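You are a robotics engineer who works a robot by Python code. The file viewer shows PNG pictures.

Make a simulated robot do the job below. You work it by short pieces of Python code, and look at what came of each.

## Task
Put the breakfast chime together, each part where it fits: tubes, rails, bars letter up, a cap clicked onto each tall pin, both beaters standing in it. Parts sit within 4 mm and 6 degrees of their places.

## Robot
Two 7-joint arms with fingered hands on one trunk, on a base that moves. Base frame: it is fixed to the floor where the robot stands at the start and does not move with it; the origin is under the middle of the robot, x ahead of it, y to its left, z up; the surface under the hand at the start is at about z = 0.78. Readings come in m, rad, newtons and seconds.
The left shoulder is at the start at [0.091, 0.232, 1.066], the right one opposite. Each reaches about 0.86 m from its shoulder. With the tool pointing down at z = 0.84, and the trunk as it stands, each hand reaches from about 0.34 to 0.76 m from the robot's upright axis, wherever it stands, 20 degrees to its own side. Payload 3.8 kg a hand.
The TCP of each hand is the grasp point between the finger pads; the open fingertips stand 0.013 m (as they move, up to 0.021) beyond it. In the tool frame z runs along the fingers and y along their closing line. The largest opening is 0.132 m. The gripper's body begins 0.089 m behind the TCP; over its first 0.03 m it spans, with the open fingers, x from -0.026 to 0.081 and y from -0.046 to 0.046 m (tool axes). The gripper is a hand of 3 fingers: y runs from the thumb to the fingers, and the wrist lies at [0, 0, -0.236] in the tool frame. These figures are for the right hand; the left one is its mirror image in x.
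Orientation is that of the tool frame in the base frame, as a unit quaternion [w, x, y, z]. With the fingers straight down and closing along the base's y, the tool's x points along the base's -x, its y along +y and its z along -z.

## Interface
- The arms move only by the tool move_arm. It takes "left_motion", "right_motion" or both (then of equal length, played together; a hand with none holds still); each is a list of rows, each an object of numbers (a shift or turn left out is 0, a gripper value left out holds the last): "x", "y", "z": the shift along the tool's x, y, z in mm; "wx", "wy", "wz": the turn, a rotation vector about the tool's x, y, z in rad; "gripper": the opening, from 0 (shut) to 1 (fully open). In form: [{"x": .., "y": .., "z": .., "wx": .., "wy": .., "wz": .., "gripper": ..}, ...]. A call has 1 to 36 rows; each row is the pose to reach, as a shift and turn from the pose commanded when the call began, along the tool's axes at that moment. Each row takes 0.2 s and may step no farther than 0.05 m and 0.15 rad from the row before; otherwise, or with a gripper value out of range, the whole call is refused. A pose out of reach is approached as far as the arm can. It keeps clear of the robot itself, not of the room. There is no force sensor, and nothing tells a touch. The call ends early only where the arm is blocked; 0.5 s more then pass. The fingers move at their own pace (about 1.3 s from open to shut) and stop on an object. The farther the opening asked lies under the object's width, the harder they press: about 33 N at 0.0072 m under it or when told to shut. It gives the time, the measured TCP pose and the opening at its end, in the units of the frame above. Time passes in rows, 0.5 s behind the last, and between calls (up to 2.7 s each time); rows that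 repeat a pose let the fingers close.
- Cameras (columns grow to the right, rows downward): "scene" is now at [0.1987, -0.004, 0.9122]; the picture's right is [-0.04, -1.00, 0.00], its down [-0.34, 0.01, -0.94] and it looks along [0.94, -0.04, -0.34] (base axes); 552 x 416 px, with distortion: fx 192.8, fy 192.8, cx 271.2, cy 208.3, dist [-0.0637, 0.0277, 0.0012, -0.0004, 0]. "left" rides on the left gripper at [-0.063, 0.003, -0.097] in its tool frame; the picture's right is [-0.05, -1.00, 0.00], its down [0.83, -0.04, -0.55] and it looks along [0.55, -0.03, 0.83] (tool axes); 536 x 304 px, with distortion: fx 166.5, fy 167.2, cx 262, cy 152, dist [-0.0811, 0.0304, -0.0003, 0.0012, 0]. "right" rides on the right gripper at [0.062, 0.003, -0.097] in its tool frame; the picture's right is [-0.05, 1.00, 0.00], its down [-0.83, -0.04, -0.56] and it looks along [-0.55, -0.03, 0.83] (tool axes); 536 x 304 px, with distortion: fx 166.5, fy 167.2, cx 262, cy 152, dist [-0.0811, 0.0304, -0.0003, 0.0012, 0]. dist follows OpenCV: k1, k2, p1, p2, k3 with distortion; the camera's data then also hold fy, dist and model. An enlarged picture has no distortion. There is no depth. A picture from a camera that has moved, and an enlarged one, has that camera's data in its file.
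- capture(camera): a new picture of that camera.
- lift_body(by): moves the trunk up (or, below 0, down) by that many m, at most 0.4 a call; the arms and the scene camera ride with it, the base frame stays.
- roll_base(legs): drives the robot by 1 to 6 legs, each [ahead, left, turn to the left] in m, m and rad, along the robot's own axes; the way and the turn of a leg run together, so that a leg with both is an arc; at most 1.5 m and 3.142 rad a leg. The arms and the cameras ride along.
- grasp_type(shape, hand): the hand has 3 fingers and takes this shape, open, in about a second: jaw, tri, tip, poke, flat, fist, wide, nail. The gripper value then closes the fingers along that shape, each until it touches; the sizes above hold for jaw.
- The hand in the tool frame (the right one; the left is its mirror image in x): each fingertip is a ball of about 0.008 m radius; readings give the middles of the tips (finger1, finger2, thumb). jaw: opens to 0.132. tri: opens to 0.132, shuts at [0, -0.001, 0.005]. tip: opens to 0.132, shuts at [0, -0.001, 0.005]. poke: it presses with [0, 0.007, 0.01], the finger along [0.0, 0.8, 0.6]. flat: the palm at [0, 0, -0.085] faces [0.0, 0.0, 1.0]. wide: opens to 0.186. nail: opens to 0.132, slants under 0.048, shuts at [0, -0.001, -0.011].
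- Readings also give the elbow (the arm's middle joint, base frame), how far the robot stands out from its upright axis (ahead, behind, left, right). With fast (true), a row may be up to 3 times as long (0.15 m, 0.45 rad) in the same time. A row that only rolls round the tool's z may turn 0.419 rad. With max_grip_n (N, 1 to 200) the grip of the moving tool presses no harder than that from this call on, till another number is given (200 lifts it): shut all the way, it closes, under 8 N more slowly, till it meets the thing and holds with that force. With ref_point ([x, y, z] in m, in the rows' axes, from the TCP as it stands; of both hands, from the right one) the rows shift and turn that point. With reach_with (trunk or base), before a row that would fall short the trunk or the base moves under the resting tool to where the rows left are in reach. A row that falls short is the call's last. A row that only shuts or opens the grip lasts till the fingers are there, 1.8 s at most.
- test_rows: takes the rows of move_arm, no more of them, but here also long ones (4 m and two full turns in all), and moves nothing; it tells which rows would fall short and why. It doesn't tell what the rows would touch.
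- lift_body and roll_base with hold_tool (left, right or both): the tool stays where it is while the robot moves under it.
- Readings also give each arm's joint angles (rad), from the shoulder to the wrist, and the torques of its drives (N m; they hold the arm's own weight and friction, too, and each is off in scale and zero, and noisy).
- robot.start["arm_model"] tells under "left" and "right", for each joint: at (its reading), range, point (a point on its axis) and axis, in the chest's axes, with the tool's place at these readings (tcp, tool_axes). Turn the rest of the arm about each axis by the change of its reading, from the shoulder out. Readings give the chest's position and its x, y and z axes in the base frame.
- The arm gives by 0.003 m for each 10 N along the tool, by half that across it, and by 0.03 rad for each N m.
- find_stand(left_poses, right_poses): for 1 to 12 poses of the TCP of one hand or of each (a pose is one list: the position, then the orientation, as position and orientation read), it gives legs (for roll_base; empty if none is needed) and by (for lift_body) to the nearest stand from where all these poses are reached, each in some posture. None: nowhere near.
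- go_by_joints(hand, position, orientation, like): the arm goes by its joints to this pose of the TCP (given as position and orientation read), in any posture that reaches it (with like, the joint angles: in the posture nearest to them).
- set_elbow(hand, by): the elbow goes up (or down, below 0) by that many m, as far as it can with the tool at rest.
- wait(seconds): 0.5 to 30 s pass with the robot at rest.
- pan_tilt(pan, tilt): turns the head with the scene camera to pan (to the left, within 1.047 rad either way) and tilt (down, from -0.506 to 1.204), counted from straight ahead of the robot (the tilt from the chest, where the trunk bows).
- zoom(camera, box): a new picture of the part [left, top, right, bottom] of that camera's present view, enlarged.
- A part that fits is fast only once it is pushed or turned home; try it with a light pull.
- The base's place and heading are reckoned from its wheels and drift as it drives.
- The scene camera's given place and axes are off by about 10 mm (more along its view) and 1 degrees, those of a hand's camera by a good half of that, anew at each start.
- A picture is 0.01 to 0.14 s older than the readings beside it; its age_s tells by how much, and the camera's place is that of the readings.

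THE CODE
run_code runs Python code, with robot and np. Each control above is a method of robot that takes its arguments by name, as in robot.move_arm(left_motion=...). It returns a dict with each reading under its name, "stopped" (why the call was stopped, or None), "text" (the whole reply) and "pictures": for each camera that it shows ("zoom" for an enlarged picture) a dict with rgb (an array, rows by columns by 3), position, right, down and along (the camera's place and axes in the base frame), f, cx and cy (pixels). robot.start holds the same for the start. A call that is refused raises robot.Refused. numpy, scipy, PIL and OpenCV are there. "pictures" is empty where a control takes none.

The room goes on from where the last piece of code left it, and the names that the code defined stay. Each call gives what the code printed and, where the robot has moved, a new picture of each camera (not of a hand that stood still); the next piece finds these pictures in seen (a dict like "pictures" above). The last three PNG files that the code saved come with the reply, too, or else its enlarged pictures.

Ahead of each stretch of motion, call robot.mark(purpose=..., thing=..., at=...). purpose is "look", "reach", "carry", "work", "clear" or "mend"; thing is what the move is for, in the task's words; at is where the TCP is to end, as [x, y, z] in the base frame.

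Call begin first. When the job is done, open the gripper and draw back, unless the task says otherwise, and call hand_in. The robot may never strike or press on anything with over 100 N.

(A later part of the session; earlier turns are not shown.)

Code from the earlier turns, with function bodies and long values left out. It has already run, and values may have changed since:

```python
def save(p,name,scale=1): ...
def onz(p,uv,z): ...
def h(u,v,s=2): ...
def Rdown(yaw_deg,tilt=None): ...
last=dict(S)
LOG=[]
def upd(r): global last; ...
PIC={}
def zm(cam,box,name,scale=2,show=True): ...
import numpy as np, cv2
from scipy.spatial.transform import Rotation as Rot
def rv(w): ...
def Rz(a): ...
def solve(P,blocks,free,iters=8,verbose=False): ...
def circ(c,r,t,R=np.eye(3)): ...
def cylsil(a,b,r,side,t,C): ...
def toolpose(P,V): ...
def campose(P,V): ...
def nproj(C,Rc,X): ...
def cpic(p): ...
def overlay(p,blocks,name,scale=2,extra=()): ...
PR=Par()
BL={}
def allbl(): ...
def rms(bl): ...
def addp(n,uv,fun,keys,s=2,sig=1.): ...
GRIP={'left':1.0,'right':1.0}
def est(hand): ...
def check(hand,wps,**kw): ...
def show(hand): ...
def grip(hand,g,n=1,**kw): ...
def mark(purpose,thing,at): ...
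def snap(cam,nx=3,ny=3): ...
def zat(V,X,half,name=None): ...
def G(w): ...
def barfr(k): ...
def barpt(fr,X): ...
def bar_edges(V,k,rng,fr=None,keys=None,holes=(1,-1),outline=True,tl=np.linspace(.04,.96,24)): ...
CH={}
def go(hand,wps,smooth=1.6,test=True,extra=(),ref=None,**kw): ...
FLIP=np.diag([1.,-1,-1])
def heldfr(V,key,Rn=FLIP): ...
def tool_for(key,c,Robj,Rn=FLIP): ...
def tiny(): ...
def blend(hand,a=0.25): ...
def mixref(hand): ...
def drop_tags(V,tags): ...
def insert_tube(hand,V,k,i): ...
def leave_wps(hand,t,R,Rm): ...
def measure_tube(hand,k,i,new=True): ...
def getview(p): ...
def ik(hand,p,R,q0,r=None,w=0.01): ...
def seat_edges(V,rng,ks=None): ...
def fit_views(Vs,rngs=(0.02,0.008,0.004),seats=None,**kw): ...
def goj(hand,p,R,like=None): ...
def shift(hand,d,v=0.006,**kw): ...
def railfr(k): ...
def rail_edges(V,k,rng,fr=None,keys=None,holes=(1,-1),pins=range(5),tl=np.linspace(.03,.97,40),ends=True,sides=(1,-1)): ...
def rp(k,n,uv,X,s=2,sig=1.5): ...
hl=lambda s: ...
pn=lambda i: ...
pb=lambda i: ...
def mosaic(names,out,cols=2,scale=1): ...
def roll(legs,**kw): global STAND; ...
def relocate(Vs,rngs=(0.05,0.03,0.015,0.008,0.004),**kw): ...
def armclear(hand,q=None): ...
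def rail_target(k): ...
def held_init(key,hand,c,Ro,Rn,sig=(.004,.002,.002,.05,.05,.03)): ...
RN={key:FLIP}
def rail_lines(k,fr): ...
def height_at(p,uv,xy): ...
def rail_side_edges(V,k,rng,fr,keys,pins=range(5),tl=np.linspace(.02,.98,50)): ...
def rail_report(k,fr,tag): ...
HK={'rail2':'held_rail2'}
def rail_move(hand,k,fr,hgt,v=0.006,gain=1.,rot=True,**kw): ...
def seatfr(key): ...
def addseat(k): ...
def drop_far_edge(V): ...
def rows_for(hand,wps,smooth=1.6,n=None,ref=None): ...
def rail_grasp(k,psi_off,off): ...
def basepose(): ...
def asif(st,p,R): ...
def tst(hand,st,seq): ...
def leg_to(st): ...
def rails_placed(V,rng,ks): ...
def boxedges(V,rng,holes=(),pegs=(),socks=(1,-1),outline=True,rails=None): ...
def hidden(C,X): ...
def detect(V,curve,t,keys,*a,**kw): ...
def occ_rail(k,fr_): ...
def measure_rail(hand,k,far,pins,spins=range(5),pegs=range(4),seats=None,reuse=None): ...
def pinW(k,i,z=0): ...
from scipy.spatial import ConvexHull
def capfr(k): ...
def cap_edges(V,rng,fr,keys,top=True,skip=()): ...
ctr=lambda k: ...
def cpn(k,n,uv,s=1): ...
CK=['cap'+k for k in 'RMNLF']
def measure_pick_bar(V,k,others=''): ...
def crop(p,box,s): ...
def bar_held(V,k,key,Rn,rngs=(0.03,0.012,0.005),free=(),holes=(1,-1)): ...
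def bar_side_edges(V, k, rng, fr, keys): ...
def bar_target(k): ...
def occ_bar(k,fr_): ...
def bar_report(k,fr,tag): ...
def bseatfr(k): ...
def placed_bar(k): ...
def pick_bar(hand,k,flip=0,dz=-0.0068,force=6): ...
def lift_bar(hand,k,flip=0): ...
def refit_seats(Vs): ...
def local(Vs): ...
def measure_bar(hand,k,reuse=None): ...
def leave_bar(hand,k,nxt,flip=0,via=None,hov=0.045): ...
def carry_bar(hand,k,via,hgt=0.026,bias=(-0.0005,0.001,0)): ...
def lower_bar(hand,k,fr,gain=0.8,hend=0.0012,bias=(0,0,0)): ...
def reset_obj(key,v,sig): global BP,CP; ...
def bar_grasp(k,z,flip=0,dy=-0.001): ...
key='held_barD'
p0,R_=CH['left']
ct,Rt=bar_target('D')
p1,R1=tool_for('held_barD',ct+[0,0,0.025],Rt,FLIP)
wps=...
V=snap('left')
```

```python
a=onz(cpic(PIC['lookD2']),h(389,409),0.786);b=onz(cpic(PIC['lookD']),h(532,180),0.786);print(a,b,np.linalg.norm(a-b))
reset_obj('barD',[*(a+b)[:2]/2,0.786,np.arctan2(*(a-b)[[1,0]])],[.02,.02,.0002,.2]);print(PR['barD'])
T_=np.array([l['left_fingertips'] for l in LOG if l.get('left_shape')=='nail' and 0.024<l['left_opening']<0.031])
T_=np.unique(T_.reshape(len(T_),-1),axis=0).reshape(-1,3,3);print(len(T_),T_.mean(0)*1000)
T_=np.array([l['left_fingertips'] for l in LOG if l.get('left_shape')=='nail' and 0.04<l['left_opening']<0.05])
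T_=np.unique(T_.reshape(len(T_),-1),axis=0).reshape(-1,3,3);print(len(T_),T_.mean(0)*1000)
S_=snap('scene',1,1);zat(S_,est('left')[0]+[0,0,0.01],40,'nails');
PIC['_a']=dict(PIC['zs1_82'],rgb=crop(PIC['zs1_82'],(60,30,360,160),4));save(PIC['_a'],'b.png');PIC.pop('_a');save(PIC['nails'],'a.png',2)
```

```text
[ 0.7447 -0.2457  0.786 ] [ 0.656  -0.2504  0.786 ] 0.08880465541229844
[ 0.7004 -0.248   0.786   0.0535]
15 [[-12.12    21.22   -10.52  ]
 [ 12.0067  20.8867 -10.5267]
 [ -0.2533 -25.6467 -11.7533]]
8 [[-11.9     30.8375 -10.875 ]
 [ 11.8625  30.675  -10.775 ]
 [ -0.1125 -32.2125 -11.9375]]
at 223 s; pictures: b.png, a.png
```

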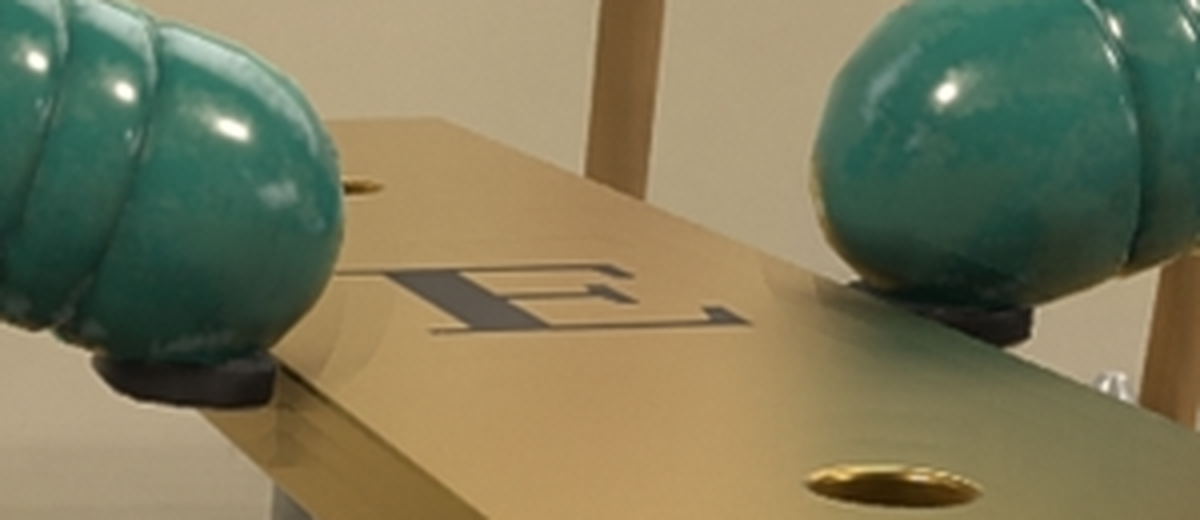

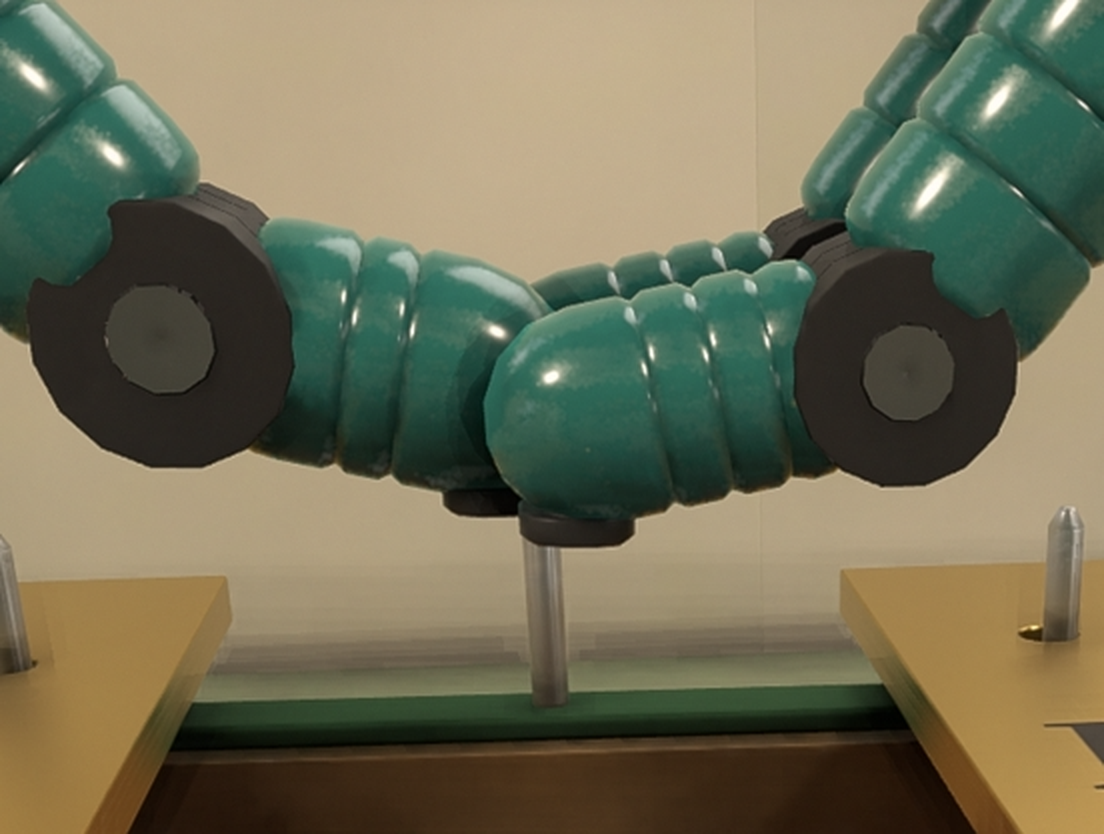

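```python
p,R=est('left');print('nail bottoms below TCP: finger',p[2]-height_at(PIC['nails'],h(577,546),p[:2]+[-0.016,-0.002]),'thumb',p[2]-height_at(PIC['nails'],h(485,515),p[:2]+[-0.004,0.006]))
TILT=-0.035
def bar_grasp(k,z,flip=0,dy=-0.001):
    b=PR['bar'+k];R=Rdown(np.degrees(b[3])+flip)@rv([TILT,0,0]);off=0.002
    return np.r_[b[:2],z]-R@[0,dy,0]+Rz(b[3])@[off,0,0],R
PR['barD'][3]=0.09
for rng in (0.015,0.008,0.004):
    BL[('barD',V['name'])]=bar_edges(V,'D',rng);solve(PR,allbl()+[addp('lookD',(532,180),barpt(barfr('D'),lambda P:[-P['bargD'][1],0,0]),['barD'],sig=3)],['barD'])
print(PR['barD'])
hand='left';p0,R_=CH[hand];pg,R=bar_grasp('D',PR['barD'][2]-0.0062)
wps=[(p0+[0.003,0,0.03],R_,G(0.02),0.025),([0.53,-0.175,0.96],Rdown(-120),G(0.046),0.045),([0.64,-0.185,0.95],Rdown(-45),None,0.045),(pg+[-0.003,0.01,0.13],R,None,0.045),(pg+[0,0,0.07],R,None,0.025)]
print(check(hand,wps+[(pg,R,None,0.02)],ref=CH[hand]));mark('mend','bar D',pg);go(hand,wps,ref=CH[hand])
V=snap(hand);zat(V,PR['barD'][:3],70,'zg')
for k_ in [k for k in BL if k[0]=='barD']: BL.pop(k_)
measure_pick_bar(V,'D');blend(hand,0.5);overlay(PIC['zg'],allbl(),'a.png',1)
pg,R=bar_grasp('D',0.779,dy=-0.0015);print('stand corner in tool',R.T@(np.array([0.6898,-0.2947,0.78])-pg))
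```

```text
nail bottoms below TCP: finger -0.003971088477405127 thumb -0.004068737112150722
[ 0.6994 -0.2477  0.7858  0.0459]
(33, 'every row is in reach')
left t 229.5 p [ 701.8199 -247.0436  850.1503] rpy [1.89 0.2  2.44] open 0.0432 tips [[-0.0121, 0.0317, -0.0096], [0.0122, 0.0313, -0.0106], [-0.0001, -0.0316, -0.0129]] q [1.93, 0.469, -1.309, 0.826, -1.59, 1.566, -0.501] tq [15.81, 4.73, 6.9, 1.74, -0.14, 0.0, -0.08]
  miss mm [ 0.4289 -0.4235  0.5085]
bar D [ 699.5805 -248.6849  786.0062   44.3158] [82.3973 45.6063 -0.0511] view [ 0.0009  0.0008 -0.0755 -0.0562 -0.0197  0.0021] (105, 0.15, 0.01)
  est-chain mm [ 0.1404 -0.0437  0.7778] deg [-0.1411  0.1301 -0.19  ]
stand corner in tool [ 0.0138 -0.047  -0.0026]
at 229 s; pictures: scene, left, a.png
```

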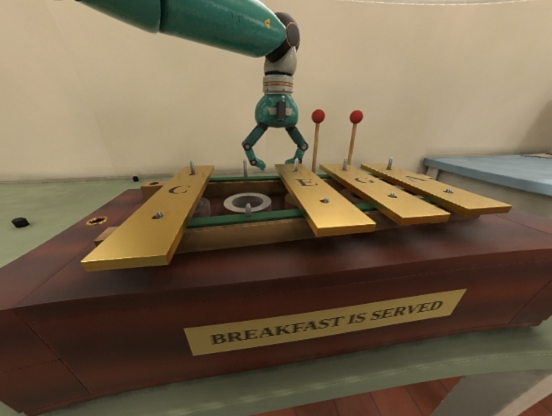

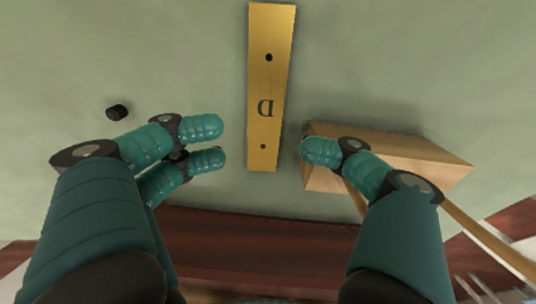

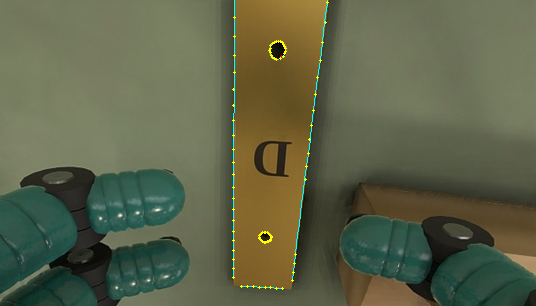

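```python
def bar_grasp(k,z,flip=0,dy=-0.001):
    b=PR['bar'+k];R=Rdown(np.degrees(b[3])+3)@rv([TILT,0,0]);off=0.003
    return np.r_[b[:2],z]-R@[0,dy,0]+Rz(b[3])@[off,0,0],R
pg,R=bar_grasp('D',0.7768,dy=-0.0018)
go('left',[(pg+[0,0,0.045],R,None,0.02),(pg+[0,0,0.012],R,None,0.02),(pg,R,None,0.007)],ref=mixref('left'))
V=snap('left',2,2);measure_pick_bar(V,'D');print('off grasp pose mm',(est('left')[0]-pg)*1000,'torques',last['left_joint torques'])
zat(V,est('left')[0],55,'nail2');save(PIC['nail2'],'a.png',1)
```

```text
left t 231.1 p [ 702.1593 -246.6616  777.1482] rpy [ 1.85 -0.04  5.54] open 0.0433 tips [[-0.0121, 0.0317, -0.0096], [0.0122, 0.0313, -0.0106], [-0.0001, -0.0316, -0.0129]] q [1.833, 0.408, -1.344, 0.75, -1.632, 1.454, -0.48] tq [14.47, 4.69, 6.06, 2.73, -0.05, 0.06, 0.03]
  miss mm [-0.2446  0.0999  0.2852]
bar D [ 699.5866 -248.6846  786.0229   44.3479] [82.3893 45.5944 -0.0494] view [-0.0599 -0.2417  0.0491  0.0982  0.6134 -1.0538] (102, 0.17, 0.0)
off grasp pose mm [-0.3813 -0.341   0.5326] torques [14.47, 4.69, 6.06, 2.73, -0.05, 0.06, 0.03]
at 231 s; pictures: scene, left, a.png
```

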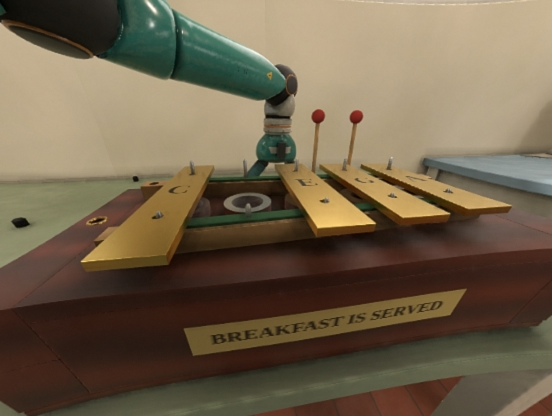

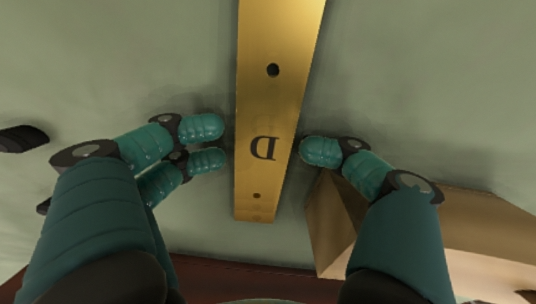

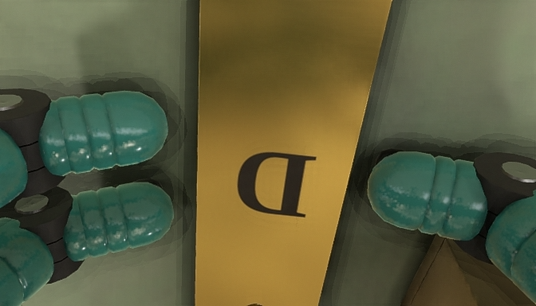

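```python
grip('left',0,max_grip_n=4.5)
mark('carry','bar D',bar_target('D')[0]);shift('left',[0,0.002,0.02],v=0.007)
def held_depth(k,tag):
    V=snap('left',2,2);zat(V,est('left')[0],75,'nail4');key='held_bar%s_%s'%(k,tag)
    PR.add(key,[0.003,-0.002,-0.005,0.02,0,0],(.002,.002,.003,.02,.1,.05));HK['bar'+k]=key
    fr=bar_held(V,k,key,FLIP,holes=(1,));e=PR[key];print('  edge depth: thumb',round((e[2]-0.018*e[3])*1000,2),'fingers',round((e[2]+0.018*e[3])*1000,2));return V,fr
V,fr=held_depth('D','a')
upd(robot.wait(seconds=1.5));show('left')
V,fr=held_depth('D','b');overlay(PIC['nail4'],allbl(),'a.png',1)
```

```text
left t 232.2 p [ 701.948  -246.0073  777.3945] rpy [1.85 0.02 5.49] open 0.0322 tips [[-0.0115, 0.0231, -0.0116], [0.0117, 0.0235, -0.0111], [-0.0001, -0.0257, -0.0122]] q [1.833, 0.41, -1.344, 0.754, -1.632, 1.454, -0.48] tq [14.82, 3.64, 6.29, 1.89, -0.08, -0.12, -0.03]
left t 233.6 p [ 702.1167 -244.6465  795.9157] rpy [1.9  0.1  5.51] open 0.0265 tips [[-0.0122, 0.0218, -0.0105], [0.0115, 0.0178, -0.0128], [0.0, -0.024, -0.0119]] q [1.855, 0.436, -1.337, 0.791, -1.62, 1.484, -0.464] tq [15.92, 4.45, 6.96, 2.12, -0.13, 0.1, -0.05]
  miss mm [ 0.1687 -0.6392 -1.4788]
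held_barD_a [   1.5188   -0.5435   -2.9861   42.7966 -155.2325   12.4566] (71, 0.37, 0.07) centre [ 700.5296 -245.3853  798.9901] tilt deg [-8.7696 -0.2319]
  edge depth: thumb -3.76 fingers -2.22
left t 235.1 p [ 702.223  -244.6357  795.781 ] rpy [1.91 0.07 5.51] open 0.0264 tips [[-0.0122, 0.0218, -0.0105], [0.0115, 0.0178, -0.0128], [0.0, -0.024, -0.0119]] q [1.855, 0.436, -1.337, 0.791, -1.621, 1.484, -0.464] tq [15.78, 4.59, 6.95, 2.19, -0.1, 0.1, 0.03]
held_barD_b [   1.5098   -0.7157   -2.8106   33.1709 -152.4943   13.6445] (72, 0.37, 0.04) centre [ 700.6317 -245.5647  798.6129] tilt deg [-8.5806 -0.771 ]
  edge depth: thumb -3.41 fingers -2.21
at 235 s; pictures: scene, left, a.png
```

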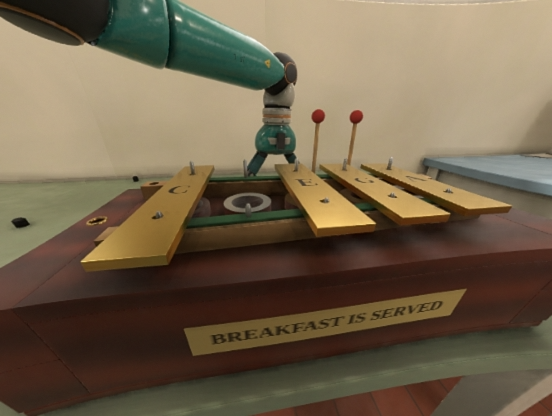

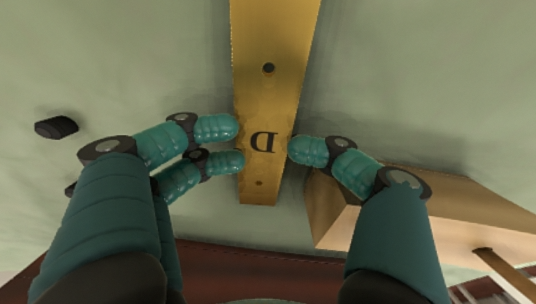

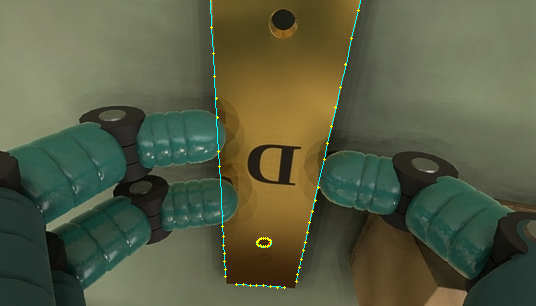

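```python
p,R=est('left');mark('mend','bar D',p+[-0.005,0.042,-0.012])
go('left',[(p+[0,0.004,-0.008],R,None,0.005),(p+[-0.005,0.04,-0.009],R,None,0.008),(p+[-0.005,0.042,-0.012],R,None,0.004)])
grip('left',G(0.046))
V=snap('left');zat(V,est('left')[0],75,'nail4');c,Ro=heldfr(V,HK['barD'],FLIP)(PR)
reset_obj('barD',[c[0],c[1],0.786,np.arctan2(-Ro[1,0],-Ro[0,0])],[.02,.02,.0002,.2]);measure_pick_bar(V,'D');overlay(PIC['nail4'],allbl(),'a.png',1)
```

```text
left t 237.3 p [ 697.3612 -202.906   785.0668] rpy [1.82 0.04 5.51] open 0.0264 tips [[-0.0122, 0.0218, -0.0105], [0.0115, 0.0178, -0.0128], [0.0, -0.024, -0.0119]] q [1.798, 0.592, -1.34, 1.018, -1.632, 1.461, -0.4] tq [14.94, 5.06, 8.01, 2.35, -0.1, 0.02, 0.01]
  miss mm [ 0.3077 -0.2913  1.241 ]
left t 238.3 p [ 697.2749 -202.9592  785.2437] rpy [1.82 0.04 5.51] open 0.0479 tips [[-0.0119, 0.0307, -0.0107], [0.0123, 0.0303, -0.0109], [-0.0008, -0.0321, -0.012]] q [1.798, 0.592, -1.34, 1.018, -1.632, 1.461, -0.4] tq [14.88, 4.22, 7.99, 2.11, -0.07, 0.11, 0.01]
bar D [ 695.6939 -203.5165  786.0397   82.9307] [82.4725 45.522  -0.0881] view [ 0.0003 -0.0005 -0.4862  0.2688 -0.8537 -0.0007] (100, 0.26, 0.03)
at 238 s; pictures: scene, left, a.png
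```

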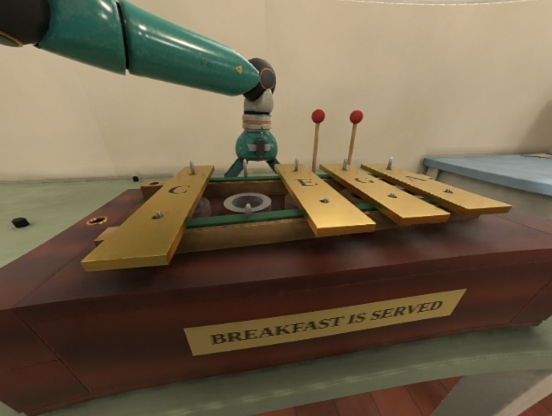

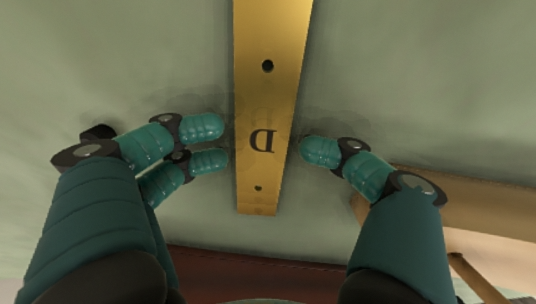

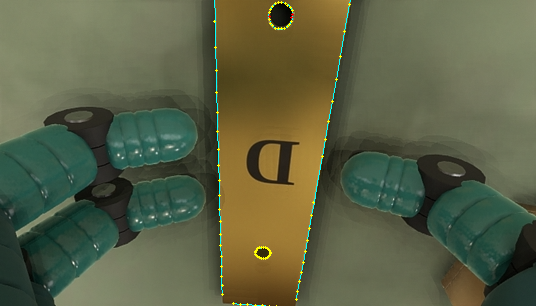

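```python
TILT=-0.02
def bar_grasp(k,z,flip=0,dy=-0.001):
    b=PR['bar'+k];R=Rdown(np.degrees(b[3]))@rv([TILT,0,0]);return np.r_[b[:2],z]-R@[0,dy,0],R
pg,R=bar_grasp('D',PR['barD'][2]-0.0055,dy=-0.0018)
go('left',[(pg,R,None,0.004)])
V=snap('left',2,2);zat(V,est('left')[0],75,'nail4');measure_pick_bar(V,'D');p,Rr=est('left');c,Ro=barfr('D')(PR);print('bar in tool mm',Rr.T@(c-p)*1000,np.degrees(Rot.from_matrix(Rr.T@Ro@np.diag([-1.,1,-1])).as_rotvec()));tiny()
```

```text
left t 239.3 p [ 695.0131 -201.7678  780.1942] rpy [ 1.55 -0.11  4.94] open 0.044 tips [[-0.0119, 0.0307, -0.0107], [0.0122, 0.0317, -0.0108], [-0.0008, -0.0321, -0.012]] q [1.787, 0.604, -1.342, 1.047, -1.639, 1.447, -0.394] tq [15.41, 4.2, 7.98, 2.04, 0.0, 0.19, -0.08]
  miss mm [-0.5317 -0.0447 -0.3815]
bar D [ 695.6982 -203.5159  786.0456   82.9178] [82.4769 45.5153 -0.0853] view [-0.1404 -0.1412 -0.3769  0.1042 -0.4826  0.7177] (100, 0.21, 0.01)
bar in tool mm [-0.6021 -2.017  -5.7226] [1.5499 0.1736 0.2356]
at 239 s; pictures: scene, left, t.png
```

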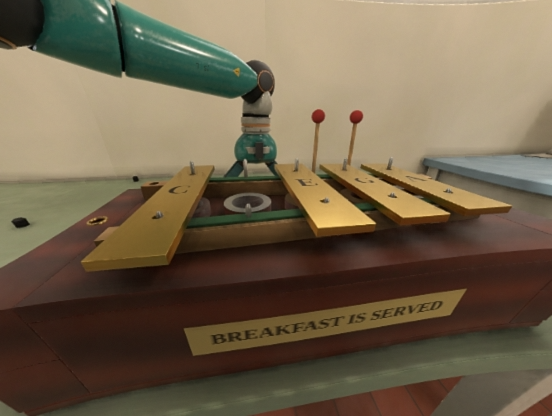

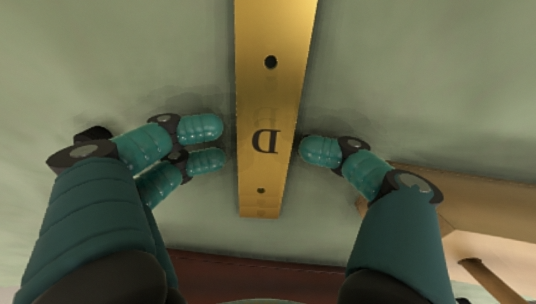

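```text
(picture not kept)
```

```python
grip('left',0,max_grip_n=5)
mark('carry','bar D',bar_target('D')[0]);shift('left',[-0.002,0.002,0.014],v=0.006)
def held_depth(k,tag):
    V=snap('left',2,2);zat(V,est('left')[0],75,'nail4');key='held_bar%s_%s'%(k,tag)
    PR.add(key,[0.0,-0.002,-0.005,0.02,0,0],(.002,.002,.003,.02,.1,.05));HK['bar'+k]=key
    fr=bar_held(V,k,key,FLIP,holes=(1,));e=PR[key];print('  edge depth: thumb',round((e[2]-0.018*e[3])*1000,2),'fingers',round((e[2]+0.018*e[3])*1000,2));return V,fr
V,fr=held_depth('D','c');overlay(PIC['nail4'],allbl(),'a.png',1)
```

```text
left t 240.9 p [ 695.1019 -200.8088  781.8458] rpy [ 1.33 -0.18  4.93] open 0.0262 tips [[-0.0118, 0.019, -0.0096], [0.0117, 0.0197, -0.0111], [0.0002, -0.0273, -0.0122]] q [1.789, 0.606, -1.342, 1.047, -1.637, 1.447, -0.396] tq [14.4, 4.29, 7.51, 1.96, -0.07, 0.41, -0.09]
left t 242.0 p [ 693.3856 -199.2674  795.1722] rpy [ 1.56 -0.24  4.99] open 0.0254 tips [[-0.0118, 0.019, -0.0096], [0.0117, 0.0197, -0.0111], [-0.0004, -0.0276, -0.0112]] q [1.805, 0.628, -1.335, 1.082, -1.628, 1.47, -0.38] tq [15.34, 4.47, 8.75, 1.85, 0.02, 0.19, -0.1]
  miss mm [ 0.2837 -0.4586 -0.6736]
held_barD_c [ 0.136  -4.1113 -4.6567 16.8359 -6.1316  4.9662] (73, 0.17, 0.0) centre [ 693.6975 -203.2311  799.6965] tilt deg [-0.5042 -0.6177]
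  edge depth: thumb -4.96 fingers -4.35
at 242 s; pictures: scene, left, a.png
```

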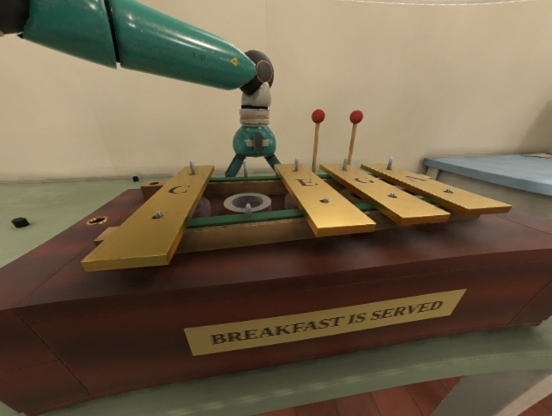

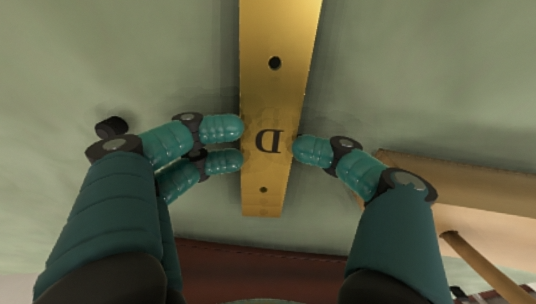

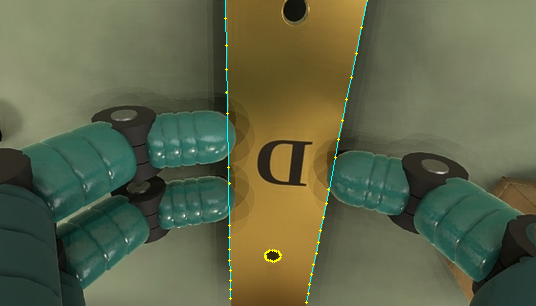

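```python
p0,R_=est('left');blend('left',0.7);p0,R_=CH['left']
wps=[([0.684,-0.192,0.797],Rz(np.radians(-30))@R_,None,0.01),([0.672,-0.19,0.80],Rz(np.radians(-128))@R_,None,0.01)]
print(check('left',wps,ref=CH['left']))
go('left',wps,smooth=2.0,ref=CH['left'])
if last['left_opening']>0.02: V,fr=held_depth('D','d');overlay(PIC['nail4'],allbl(),'a.png',1)
```

```text
est-chain mm [-0.1156  0.4702  0.5555] deg [ 0.2375 -0.1668  0.1184]
(19, 'every row is in reach')
left t 246.2 p [ 671.5742 -190.5976  799.1494] rpy [   1.44   -0.44 -122.96] open 0.0251 tips [[-0.0118, 0.019, -0.0096], [0.0117, 0.0197, -0.0111], [-0.0004, -0.0276, -0.0112]] q [1.789, 0.737, -1.347, 1.299, -1.623, 1.414, -2.503] tq [14.26, 5.07, 9.5, 2.39, -0.07, 0.06, 0.06]
  miss mm [-0.4258 -0.5976 -0.8506]
held_barD_d [ 0.2186 -4.134  -4.6226 14.3126 -8.2785  4.7487] (74, 0.21, 0.0) centre [ 668.0814 -187.8938  803.9733] tilt deg [-0.0652  1.1047]
  edge depth: thumb -4.88 fingers -4.36
at 246 s; pictures: scene, left, a.png
```

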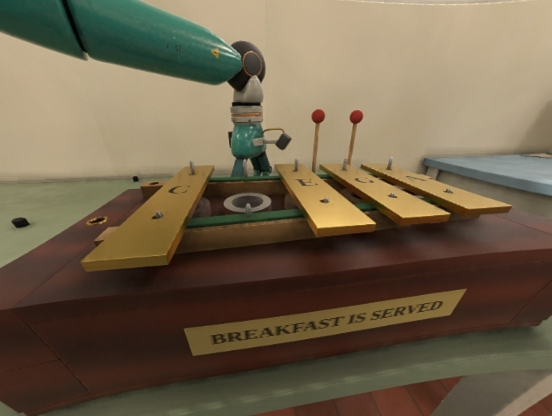

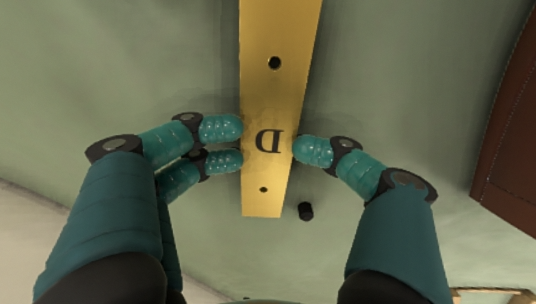

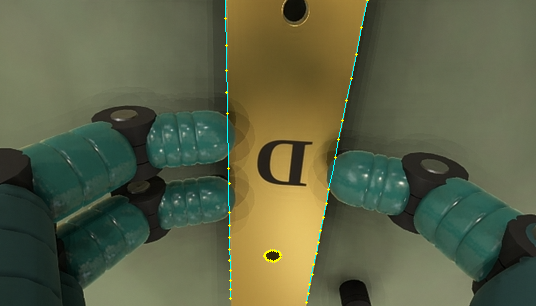

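```python
p0,R_=CH['left'];key=HK['barD']
ct,Rt=bar_target('D');p1,R1=tool_for(key,ct+[0,0,0.0245],Rt,FLIP)
wps=[(p0+[-0.003,0,0.025],Rz(np.radians(-3))@R_,None,0.01),([0.655,-0.186,0.895],Rz(np.radians(-15))@R_,None,0.02),([0.615,-0.182,0.95],Rz(np.radians(-28))@R_,None,0.025),([0.50,-0.175,0.954],Rz(np.radians(6))@R1,None,0.03),(p1+[0.004,0,0.024],R1,None,0.025),(p1,R1,None,0.012)]
print(check('left',wps+[(p1-[0,0,0.025],R1,None,0.01)],ref=CH['left']))
go('left',wps,smooth=2.5,ref=CH['left'])
if last['left_opening']>0.02: V,fr=measure_bar('left','D');blend('left')
```

```text
(22, 'every row is in reach')
left t 250.5 p [ 440.5899 -176.0243  926.2328] rpy [  0.96   0.37 178.71] open 0.0251 tips [[-0.0118, 0.019, -0.0096], [0.0117, 0.0197, -0.0111], [-0.0004, -0.0276, -0.0112]] q [1.955, 0.888, -1.204, 2.176, -1.428, 1.585, -2.747] tq [10.45, 3.37, 8.96, 1.45, -0.14, -0.09, 0.03]
  miss mm [ 0.8017 -0.4425  0.9775]
held_barD_116 [  0.1321  -4.151   -4.8503  12.8858 -11.3153   2.5338] (60, 0.37, 0.07) centre [ 441.1968 -171.6188  930.9613] tilt deg [0.2671 0.2238]
v_left_116 (280, 0.52, 0.05) [-0.8247 -0.1855 -0.5401 -1.0402  1.2166 -0.3136]
v_scene_116 (320, 0.42, 0.09) [ 0.233  -0.1833 -0.069  -0.1997 -0.6544  0.1721]
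hand only far [ 0.29 -0.26 24.82] near [ 0.28 -0.59 25.33] rot deg [-0.27  0.33  0.21]
both far [ 0.45 -0.33 24.72] near [ 0.44 -0.68 24.9 ] rot deg [-0.27  0.12  0.22]
[(60, 0.62, 0.08), (280, 0.3, 0.03), (315, 0.34, 0.06), (93, 0.83, 0.22)] [ -42.4947    0.5722   15.9922   -4.6787   -0.6669 1620.3425] [  43.101     0.324    16.0359   -0.102     0.0582 1522.6034]
  est-chain mm [ 0.3365 -0.5372  0.3894] deg [-0.1738  0.111   0.1263]
at 251 s; pictures: scene, left, b.png, a.png
```

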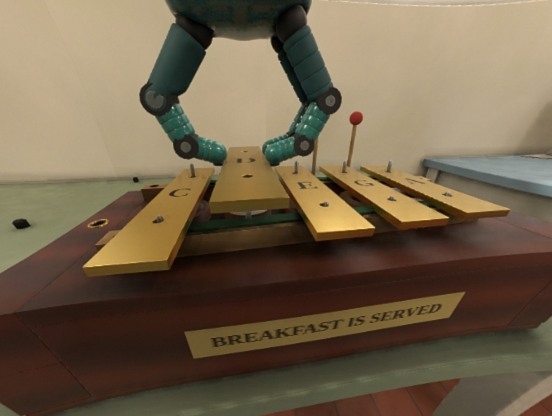

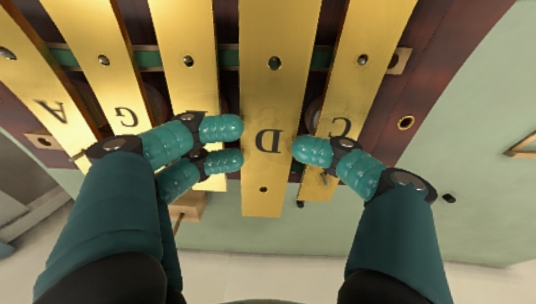

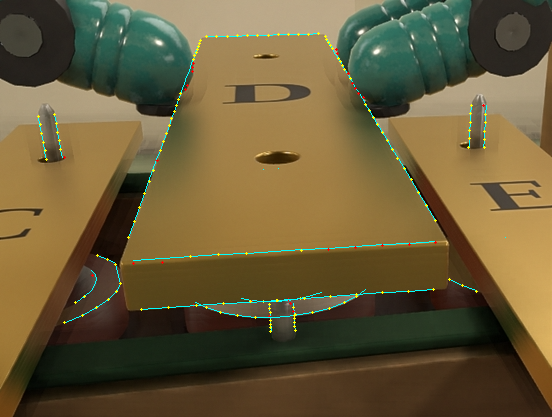

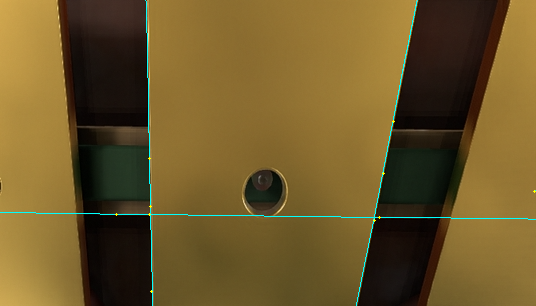

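```python
lower_bar('left','D',fr,gain=0.8,hend=0.0018)
V,fr=measure_bar('left','D')
```

```text
left t 252.2 p [ 439.5737 -174.2719  902.454 ] rpy [  0.98   0.28 178.73] open 0.0251 tips [[-0.0118, 0.019, -0.0096], [0.0117, 0.0197, -0.0111], [-0.0004, -0.0276, -0.0112]] q [1.911, 0.88, -1.234, 2.192, -1.489, 1.56, -2.738] tq [11.14, 3.12, 9.49, 1.89, -0.11, -0.02, -0.04]
  miss mm [-0.1814  1.4669 -0.2728]
held_barD_117 [  0.0399  -4.1501  -4.8456  13.0031 -10.5189   2.7268] (48, 0.23, 0.1) centre [ 439.7049 -169.5915  906.9574] tilt deg [0.3405 0.2416]
v_left_117 (258, 0.5, 0.09) [-0.494  -1.0517  0.2999 -0.4897 -0.4011 -0.3509]
v_scene_117 (285, 0.31, 0.06) [ 0.2333 -0.3628  0.0118 -0.0219 -0.2302  0.4034]
hand only far [-0.88  0.85  1.69] near [-0.88  0.62  2.17] rot deg [-0.27  0.31  0.14]
both far [-0.66  0.82  1.47] near [-0.67  0.59  1.65] rot deg [-0.28  0.12  0.14]
[(48, 0.67, 0.1), (254, 0.32, 0.04), (282, 0.36, 0.04), (86, 0.38, 0.16)] [ -42.5437    0.5844   16.0273   -0.9617   -0.2774 1620.0065] [  43.1001    0.3791   16.0324   -0.2163   -0.0371 1521.8528]
at 252 s; pictures: scene, left, b.png, a.png
```

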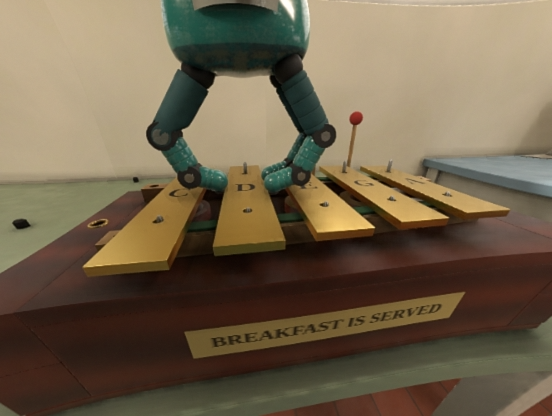

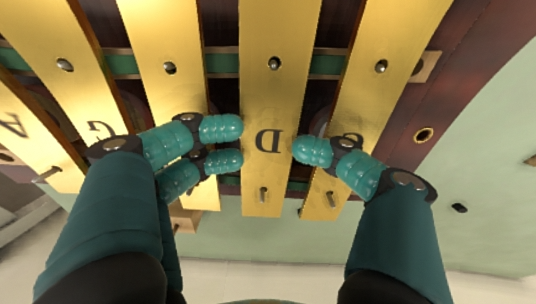

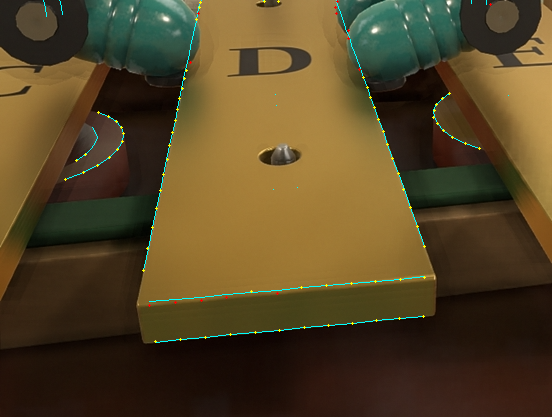

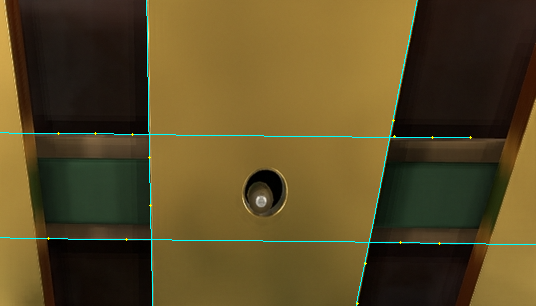

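```python
mark('clear','bar D',est('left')[0]+[0,0,0.05]);grip('left',G(0.035));placed_bar('D')
p0,R_=CH['left'];capW=lambda k:np.r_[PR['cap'+k],PR['table'][0]]
go('left',[(p0+[0,0,0.02],R_,G(0.035),0.015),([0.47,-0.165,0.965],Rdown(-150),G(0.06),0.03),([0.58,-0.12,0.95],Rdown(-85),G(0.10),0.045)],ref=CH['left'])
def cap_grasp(k,yaw,dz=0.0148):
    R=Rdown(yaw);return capW(k)+[0,0,dz]-R@[0,0.003,0],R
pg,R=cap_grasp('N',-35);mark('reach','cap',pg)
r=upd(robot.grasp_type(shape='jaw',hand='left'));GRIP['left']=1.0
go('left',[(pg+[-0.01,-0.003,0.10],R,G(0.03),0.03),(pg+[0,0,0.035],R,G(0.024),0.022)],ref=CH['left'])
def measure_pick_cap(hand,k,fresh=True):
    V=snap(hand,1,1);L=len(LOG);zat(V,capW(k)+[0,0,0.008],26,'zc%d'%L)
    if fresh: reset_obj('cap'+k,PR['cap'+k],.004)
    for rng in (0.03,0.012,0.004):
        BL[('cap'+k,V['name'])]=cap_edges(V,rng,capfr(k),['cap'+k,'table'],top=rng<0.005);solve(PR,allbl(),[V['name'],'cap'+k])
    p,R=est(hand);print('cap',k,PR['cap'+k]*1000,'view',PR[V['name']]*1000,rms(BL[('cap'+k,V['name'])]),'in tool',R.T@(capW(k)-p)*1000)
    overlay(PIC['zc%d'%L],allbl(),'a.png',1);return V
V=measure_pick_cap('left','N');blend('left',0.5)
S_=snap('scene');zat(S_,bar_target('E')[0],110,'zA');save(PIC['zA'],'b.png',2)
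```

```text
left t 253.4 p [ 440.1815 -174.055   903.0671] rpy [  0.98   0.36 178.74] open 0.0344 tips [[-0.0115, 0.0254, -0.0103], [0.0116, 0.0263, -0.0106], [-0.0003, -0.028, -0.011]] q [1.911, 0.88, -1.234, 2.192, -1.489, 1.562, -2.738] tq [10.62, 3.75, 8.99, 1.67, -0.09, -0.07, 0.01]
left t 257.0 p [ 579.701  -116.909   949.8868] rpy [ -0.26  -0.25 -84.66] open 0.0986 tips [[-0.0119, 0.0568, 0.0061], [0.0127, 0.0572, 0.0056], [0.0004, -0.059, 0.0033]] q [2.009, 1.11, -1.288, 1.843, -1.356, 1.599, -1.597] tq [11.42, 3.84, 9.39, 1.0, -0.03, 0.03, -0.02]
  miss mm [-0.299   3.091  -0.1132]
left t 260.8 p [677.2425 -87.9719 830.2176] rpy [ -0.16  -0.08 -34.89] open 0.0266 tips [[-0.0113, 0.019, 0.0053], [0.0121, 0.0194, 0.005], [0.0002, -0.0222, 0.0033]] q [1.799, 1.021, -1.398, 1.494, -1.524, 1.407, -1.051] tq [12.83, 5.43, 9.72, 1.91, -0.09, -0.01, 0.07]
  miss mm [-0.397   0.9553  0.3069]
cap N [679.4362 -86.6377] view [-0.0023  0.0051 -0.6673  0.2364 -0.5254 -0.0001] (118, 1.14, 0.24) in tool [-0.98    2.479  49.3778]
  est-chain mm [-0.4487  0.9062 -0.4207] deg [-0.1027 -0.0265  0.0835]
at 261 s; pictures: scene, left, a.png, b.png
```

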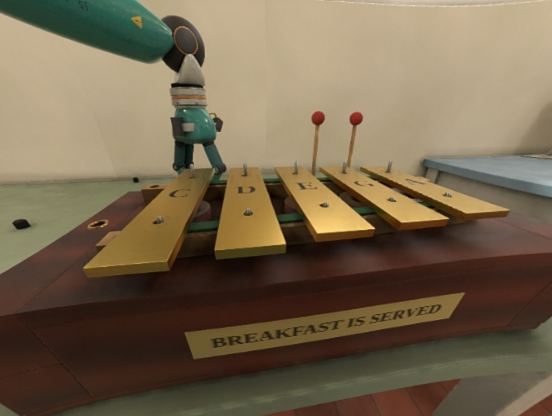

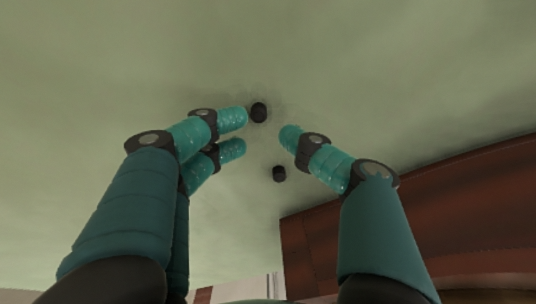

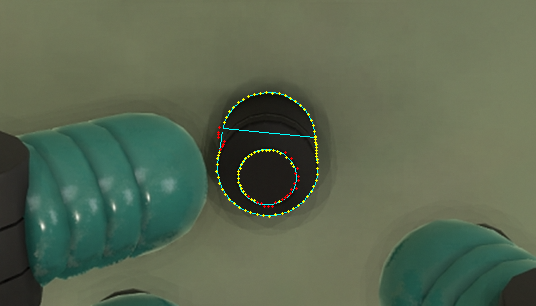

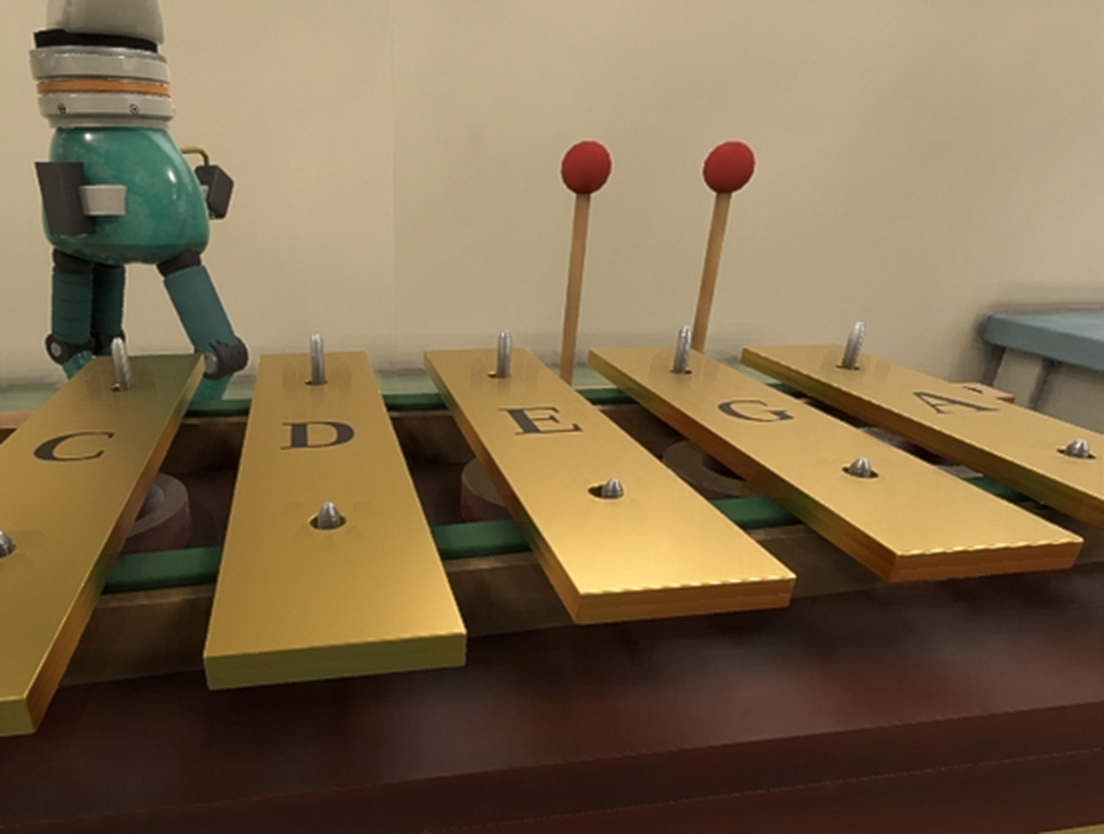

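```python
fit_views([S_],rngs=(0.008,0.004))
for k in 'CDEGA':
    key='seatb'+k;f_=bseatfr(k);nom=PR[key].copy()
    for rng in (0.012,0.006,0.004):
        BL[(key,S_['name'])]=bar_side_edges(S_,k,rng,f_,[key,'box']);solve(PR,BL[(key,S_['name'])],[key])
    print(k,np.round((PR[key]-nom)*1000,2),rms(BL[(key,S_['name'])]))
solve(PR,[b for k_ in BL if k_[0].startswith('cap') for b in BL[k_]],['capg',V['name']]+CK);print(PR['capg']*1000)
def pick_cap(hand,k,yaw,force=12):
    pg,R=cap_grasp(k,yaw);go(hand,[(pg+[0,0,0.012],R,None,0.016),(pg,R,None,0.007)],ref=mixref(hand))
    V=measure_pick_cap(hand,k,fresh=False);e=est(hand)[0]-pg
    if abs(e[2])>0.0013 or np.linalg.norm(e[:2])>0.0025: shift(hand,-e*0.8,v=0.003)
    grip(hand,0,max_grip_n=force)
pick_cap('left','N',-35)
V=snap('left',1,1);zat(V,capW('N')+[0,0,0.008],30,'g');save(PIC['g'],'b.png',2)
```

```text
v_scene_121 (312, 0.33, 0.06) [ 0.2727 -0.4206  0.0054  0.0297  0.1916  0.6103]
C [-0.35  0.99 -0.31  2.82 -1.55 -1.22] (112, 0.37, 0.12)
D [-0.6   0.52 -0.08  0.07 -0.01  5.39] (95, 0.22, 0.09)
E [ 1.57  0.76 -0.18  1.2  -1.34  2.33] (126, 0.26, 0.1)
G [ 1.06 -1.12 -0.26  1.56 -0.81 -2.76] (125, 0.48, 0.11)
A [ 0.84 -0.86 -0.32  1.06 -0.85  4.6 ] (125, 0.51, 0.18)
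[ 7.4459 13.0246  4.2035 16.2283]
left t 262.2 p [676.5209 -89.8933 794.251 ] rpy [ -0.15  -0.03 -34.89] open 0.025 tips [[-0.0117, 0.0201, 0.0052], [0.0116, 0.0199, 0.0049], [-0.0005, -0.0219, 0.0044]] q [1.775, 0.997, -1.449, 1.477, -1.543, 1.337, -1.049] tq [12.93, 5.44, 9.29, 2.19, -0.11, 0.05, 0.02]
  miss mm [-1.2031 -0.8107 -0.6597]
cap N [679.4443 -86.6251] view [ 0.5484 -0.0051 -0.1099 -0.0487 -1.1194 -0.0309] (118, 0.86, 0.14) in tool [ 0.195   3.6928 14.3423]
left t 263.9 p [676.471  -89.8432 794.351 ] rpy [ -0.14  -0.08 -34.89] open 0.0052 tips [[-0.012, 0.0122, 0.0053], [0.0118, 0.0054, 0.0044], [0.0005, -0.0093, 0.0027]] q [1.775, 0.997, -1.449, 1.477, -1.543, 1.337, -1.049] tq [12.7, 4.92, 9.38, 1.71, -0.12, 0.08, -0.07]
at 264 s; pictures: scene, left, a.png, b.png
```

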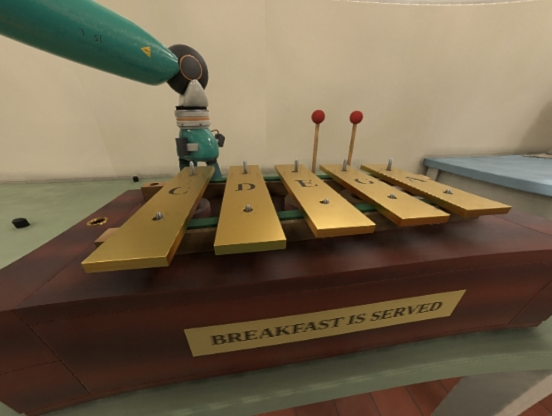

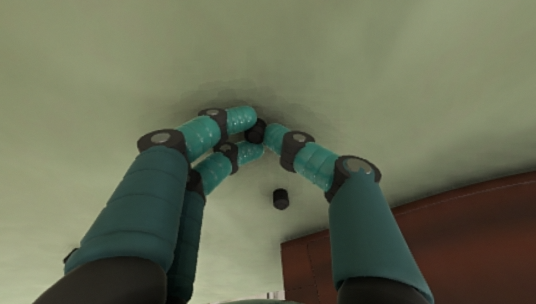

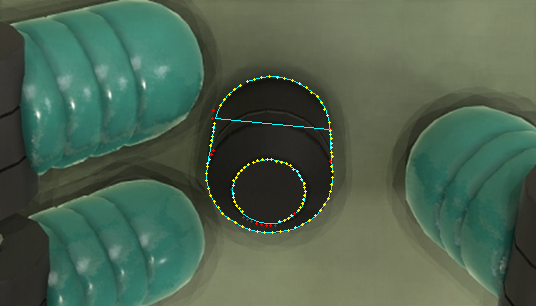

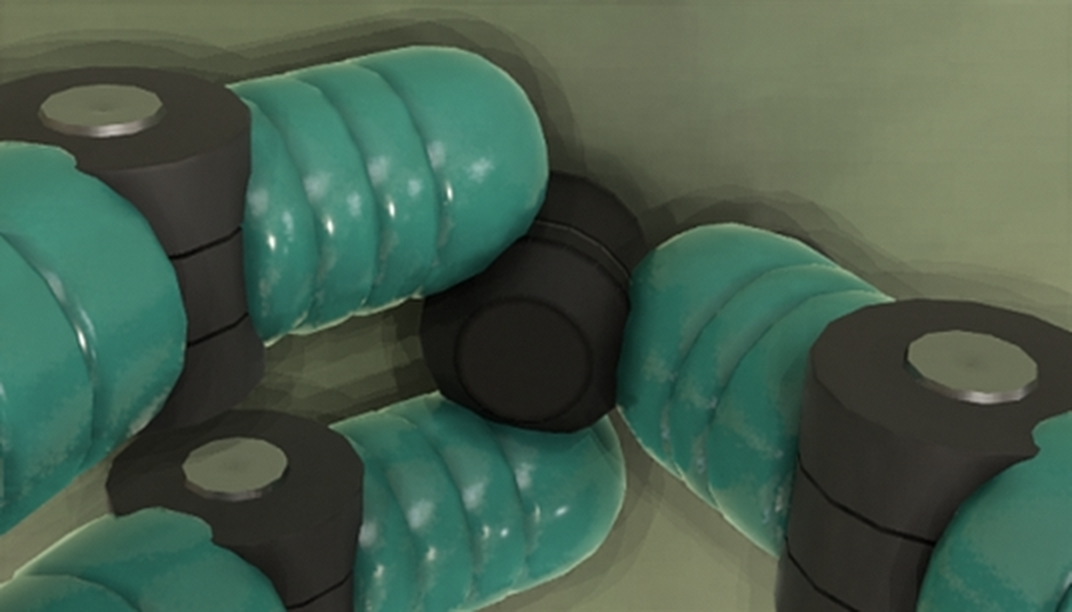

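```python
def cap_held_edges(V,Vh,key,rng,top=True,skip=(),noteal=False):
    fr=heldfr(Vh,key);keys=[key]+Vh['keys']+['capg'];C,Rc=campose(PR,V);t=np.linspace(0,2*np.pi,48,endpoint=False);bl=[]
    p,R=toolpose(PR,Vh);tp_=np.array(Vh['state'][Vh['cam']+'_fingertips']);caps=[]
    for q in tp_:
        d=np.array([0,np.sign(q[1]+0.001)*0.8,-0.6]);caps.append((p+R@q,p+R@(q+d*0.03)))
    def free(X):
        ok=np.ones(len(X),bool)
        for a,b in caps:
            for s in np.linspace(0,1,7):
                c=a+(b-a)*s;D=X-C;Ln=np.linalg.norm(D,axis=1);u=D/Ln[:,None];tt=np.minimum(u@(c-C),Ln)
                ok&=np.linalg.norm(C+u*tt[:,None]-c,axis=1)>0.0088+0.002*s
        return ok
    cs=[lambda P,t,C,j=j:(lambda c,R:circ(c+R[:,2]*(0,P['capg'][1],P['capg'][3])[j],P['capg'][(0,0,2)[j]],t,R))(*fr(P)) for j in range(3)]
    x=np.vstack([nproj(C,Rc,c(PR,t,C)) for c in cs]);hv=np.zeros(len(x),bool);hv[ConvexHull(x).vertices]=True
    for j in range(3):
        tt=t[hv[j*48:(j+1)*48]];tt=tt[free(cs[j](PR,tt,C))] if len(tt) else tt
        if len(tt)>2: bl.append(detect(V,cs[j],tt,keys,rng,tag='rim%d'%j,thr=8,noteal=False))
    for sd in (1,-1):
        cv=lambda P,t,C,sd=sd:(lambda c,R:cylsil(c+R[:,2]*0.0005,c+R[:,2]*(P['capg'][1]-0.0005),P['capg'][0],sd,t,C))(*fr(P))
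        tt=np.linspace(0,1,14);tt=tt[free(cv(PR,tt,C))]
        if len(tt)>1: bl.append(detect(V,cv,tt,keys,rng,tag='side',thr=8,noteal=False))
    if top and V is Vh: bl.append(detect(V,cs[2],t,keys,min(rng,0.004),tag='top',thr=1.0,w=.5,noteal=False))
    return bl
def cap_held(V,key,init=None,rngs=(0.03,0.015,0.008,0.004),topuv=None):
    if init is not None: PR.add(key,init,[.003,.003,.002,.3,.3,1e-5])
    ex=[] if topuv is None else [addp(topuv[0],topuv[1],lambda P:(lambda c,R:c+R[:,2]*P['capg'][3])(*heldfr(V,key)(P)),[key],sig=1.5)]
    if ex: solve(PR,ex,[key])
    for rng in rngs:
        BL[(key,V['name'])]=cap_held_edges(V,V,key,rng,top=rng<0.01);solve(PR,BL[(key,V['name'])]+ex,[key])
    c,R=heldfr(V,key)(PR);print(key,np.round(PR[key][:3]*1000,2),'tilt in tool deg',np.round(np.degrees(PR[key][3:5]),1),rms(BL[(key,V['name'])]),'bottom',c*1000)
cap_held(V,'held_capN',[0,0.002,0.0135,0.2,0,0],topuv=('g',(523,360)));overlay(PIC['g'],allbl(),'a.png',2)
```

```text
held_capN [-0.62  3.32 12.63] tilt in tool deg [4.9 4.6] (71, 1.51, 0.41) bottom [679.3372 -87.3015 782.0145]
at 264 s; pictures: a.png
```

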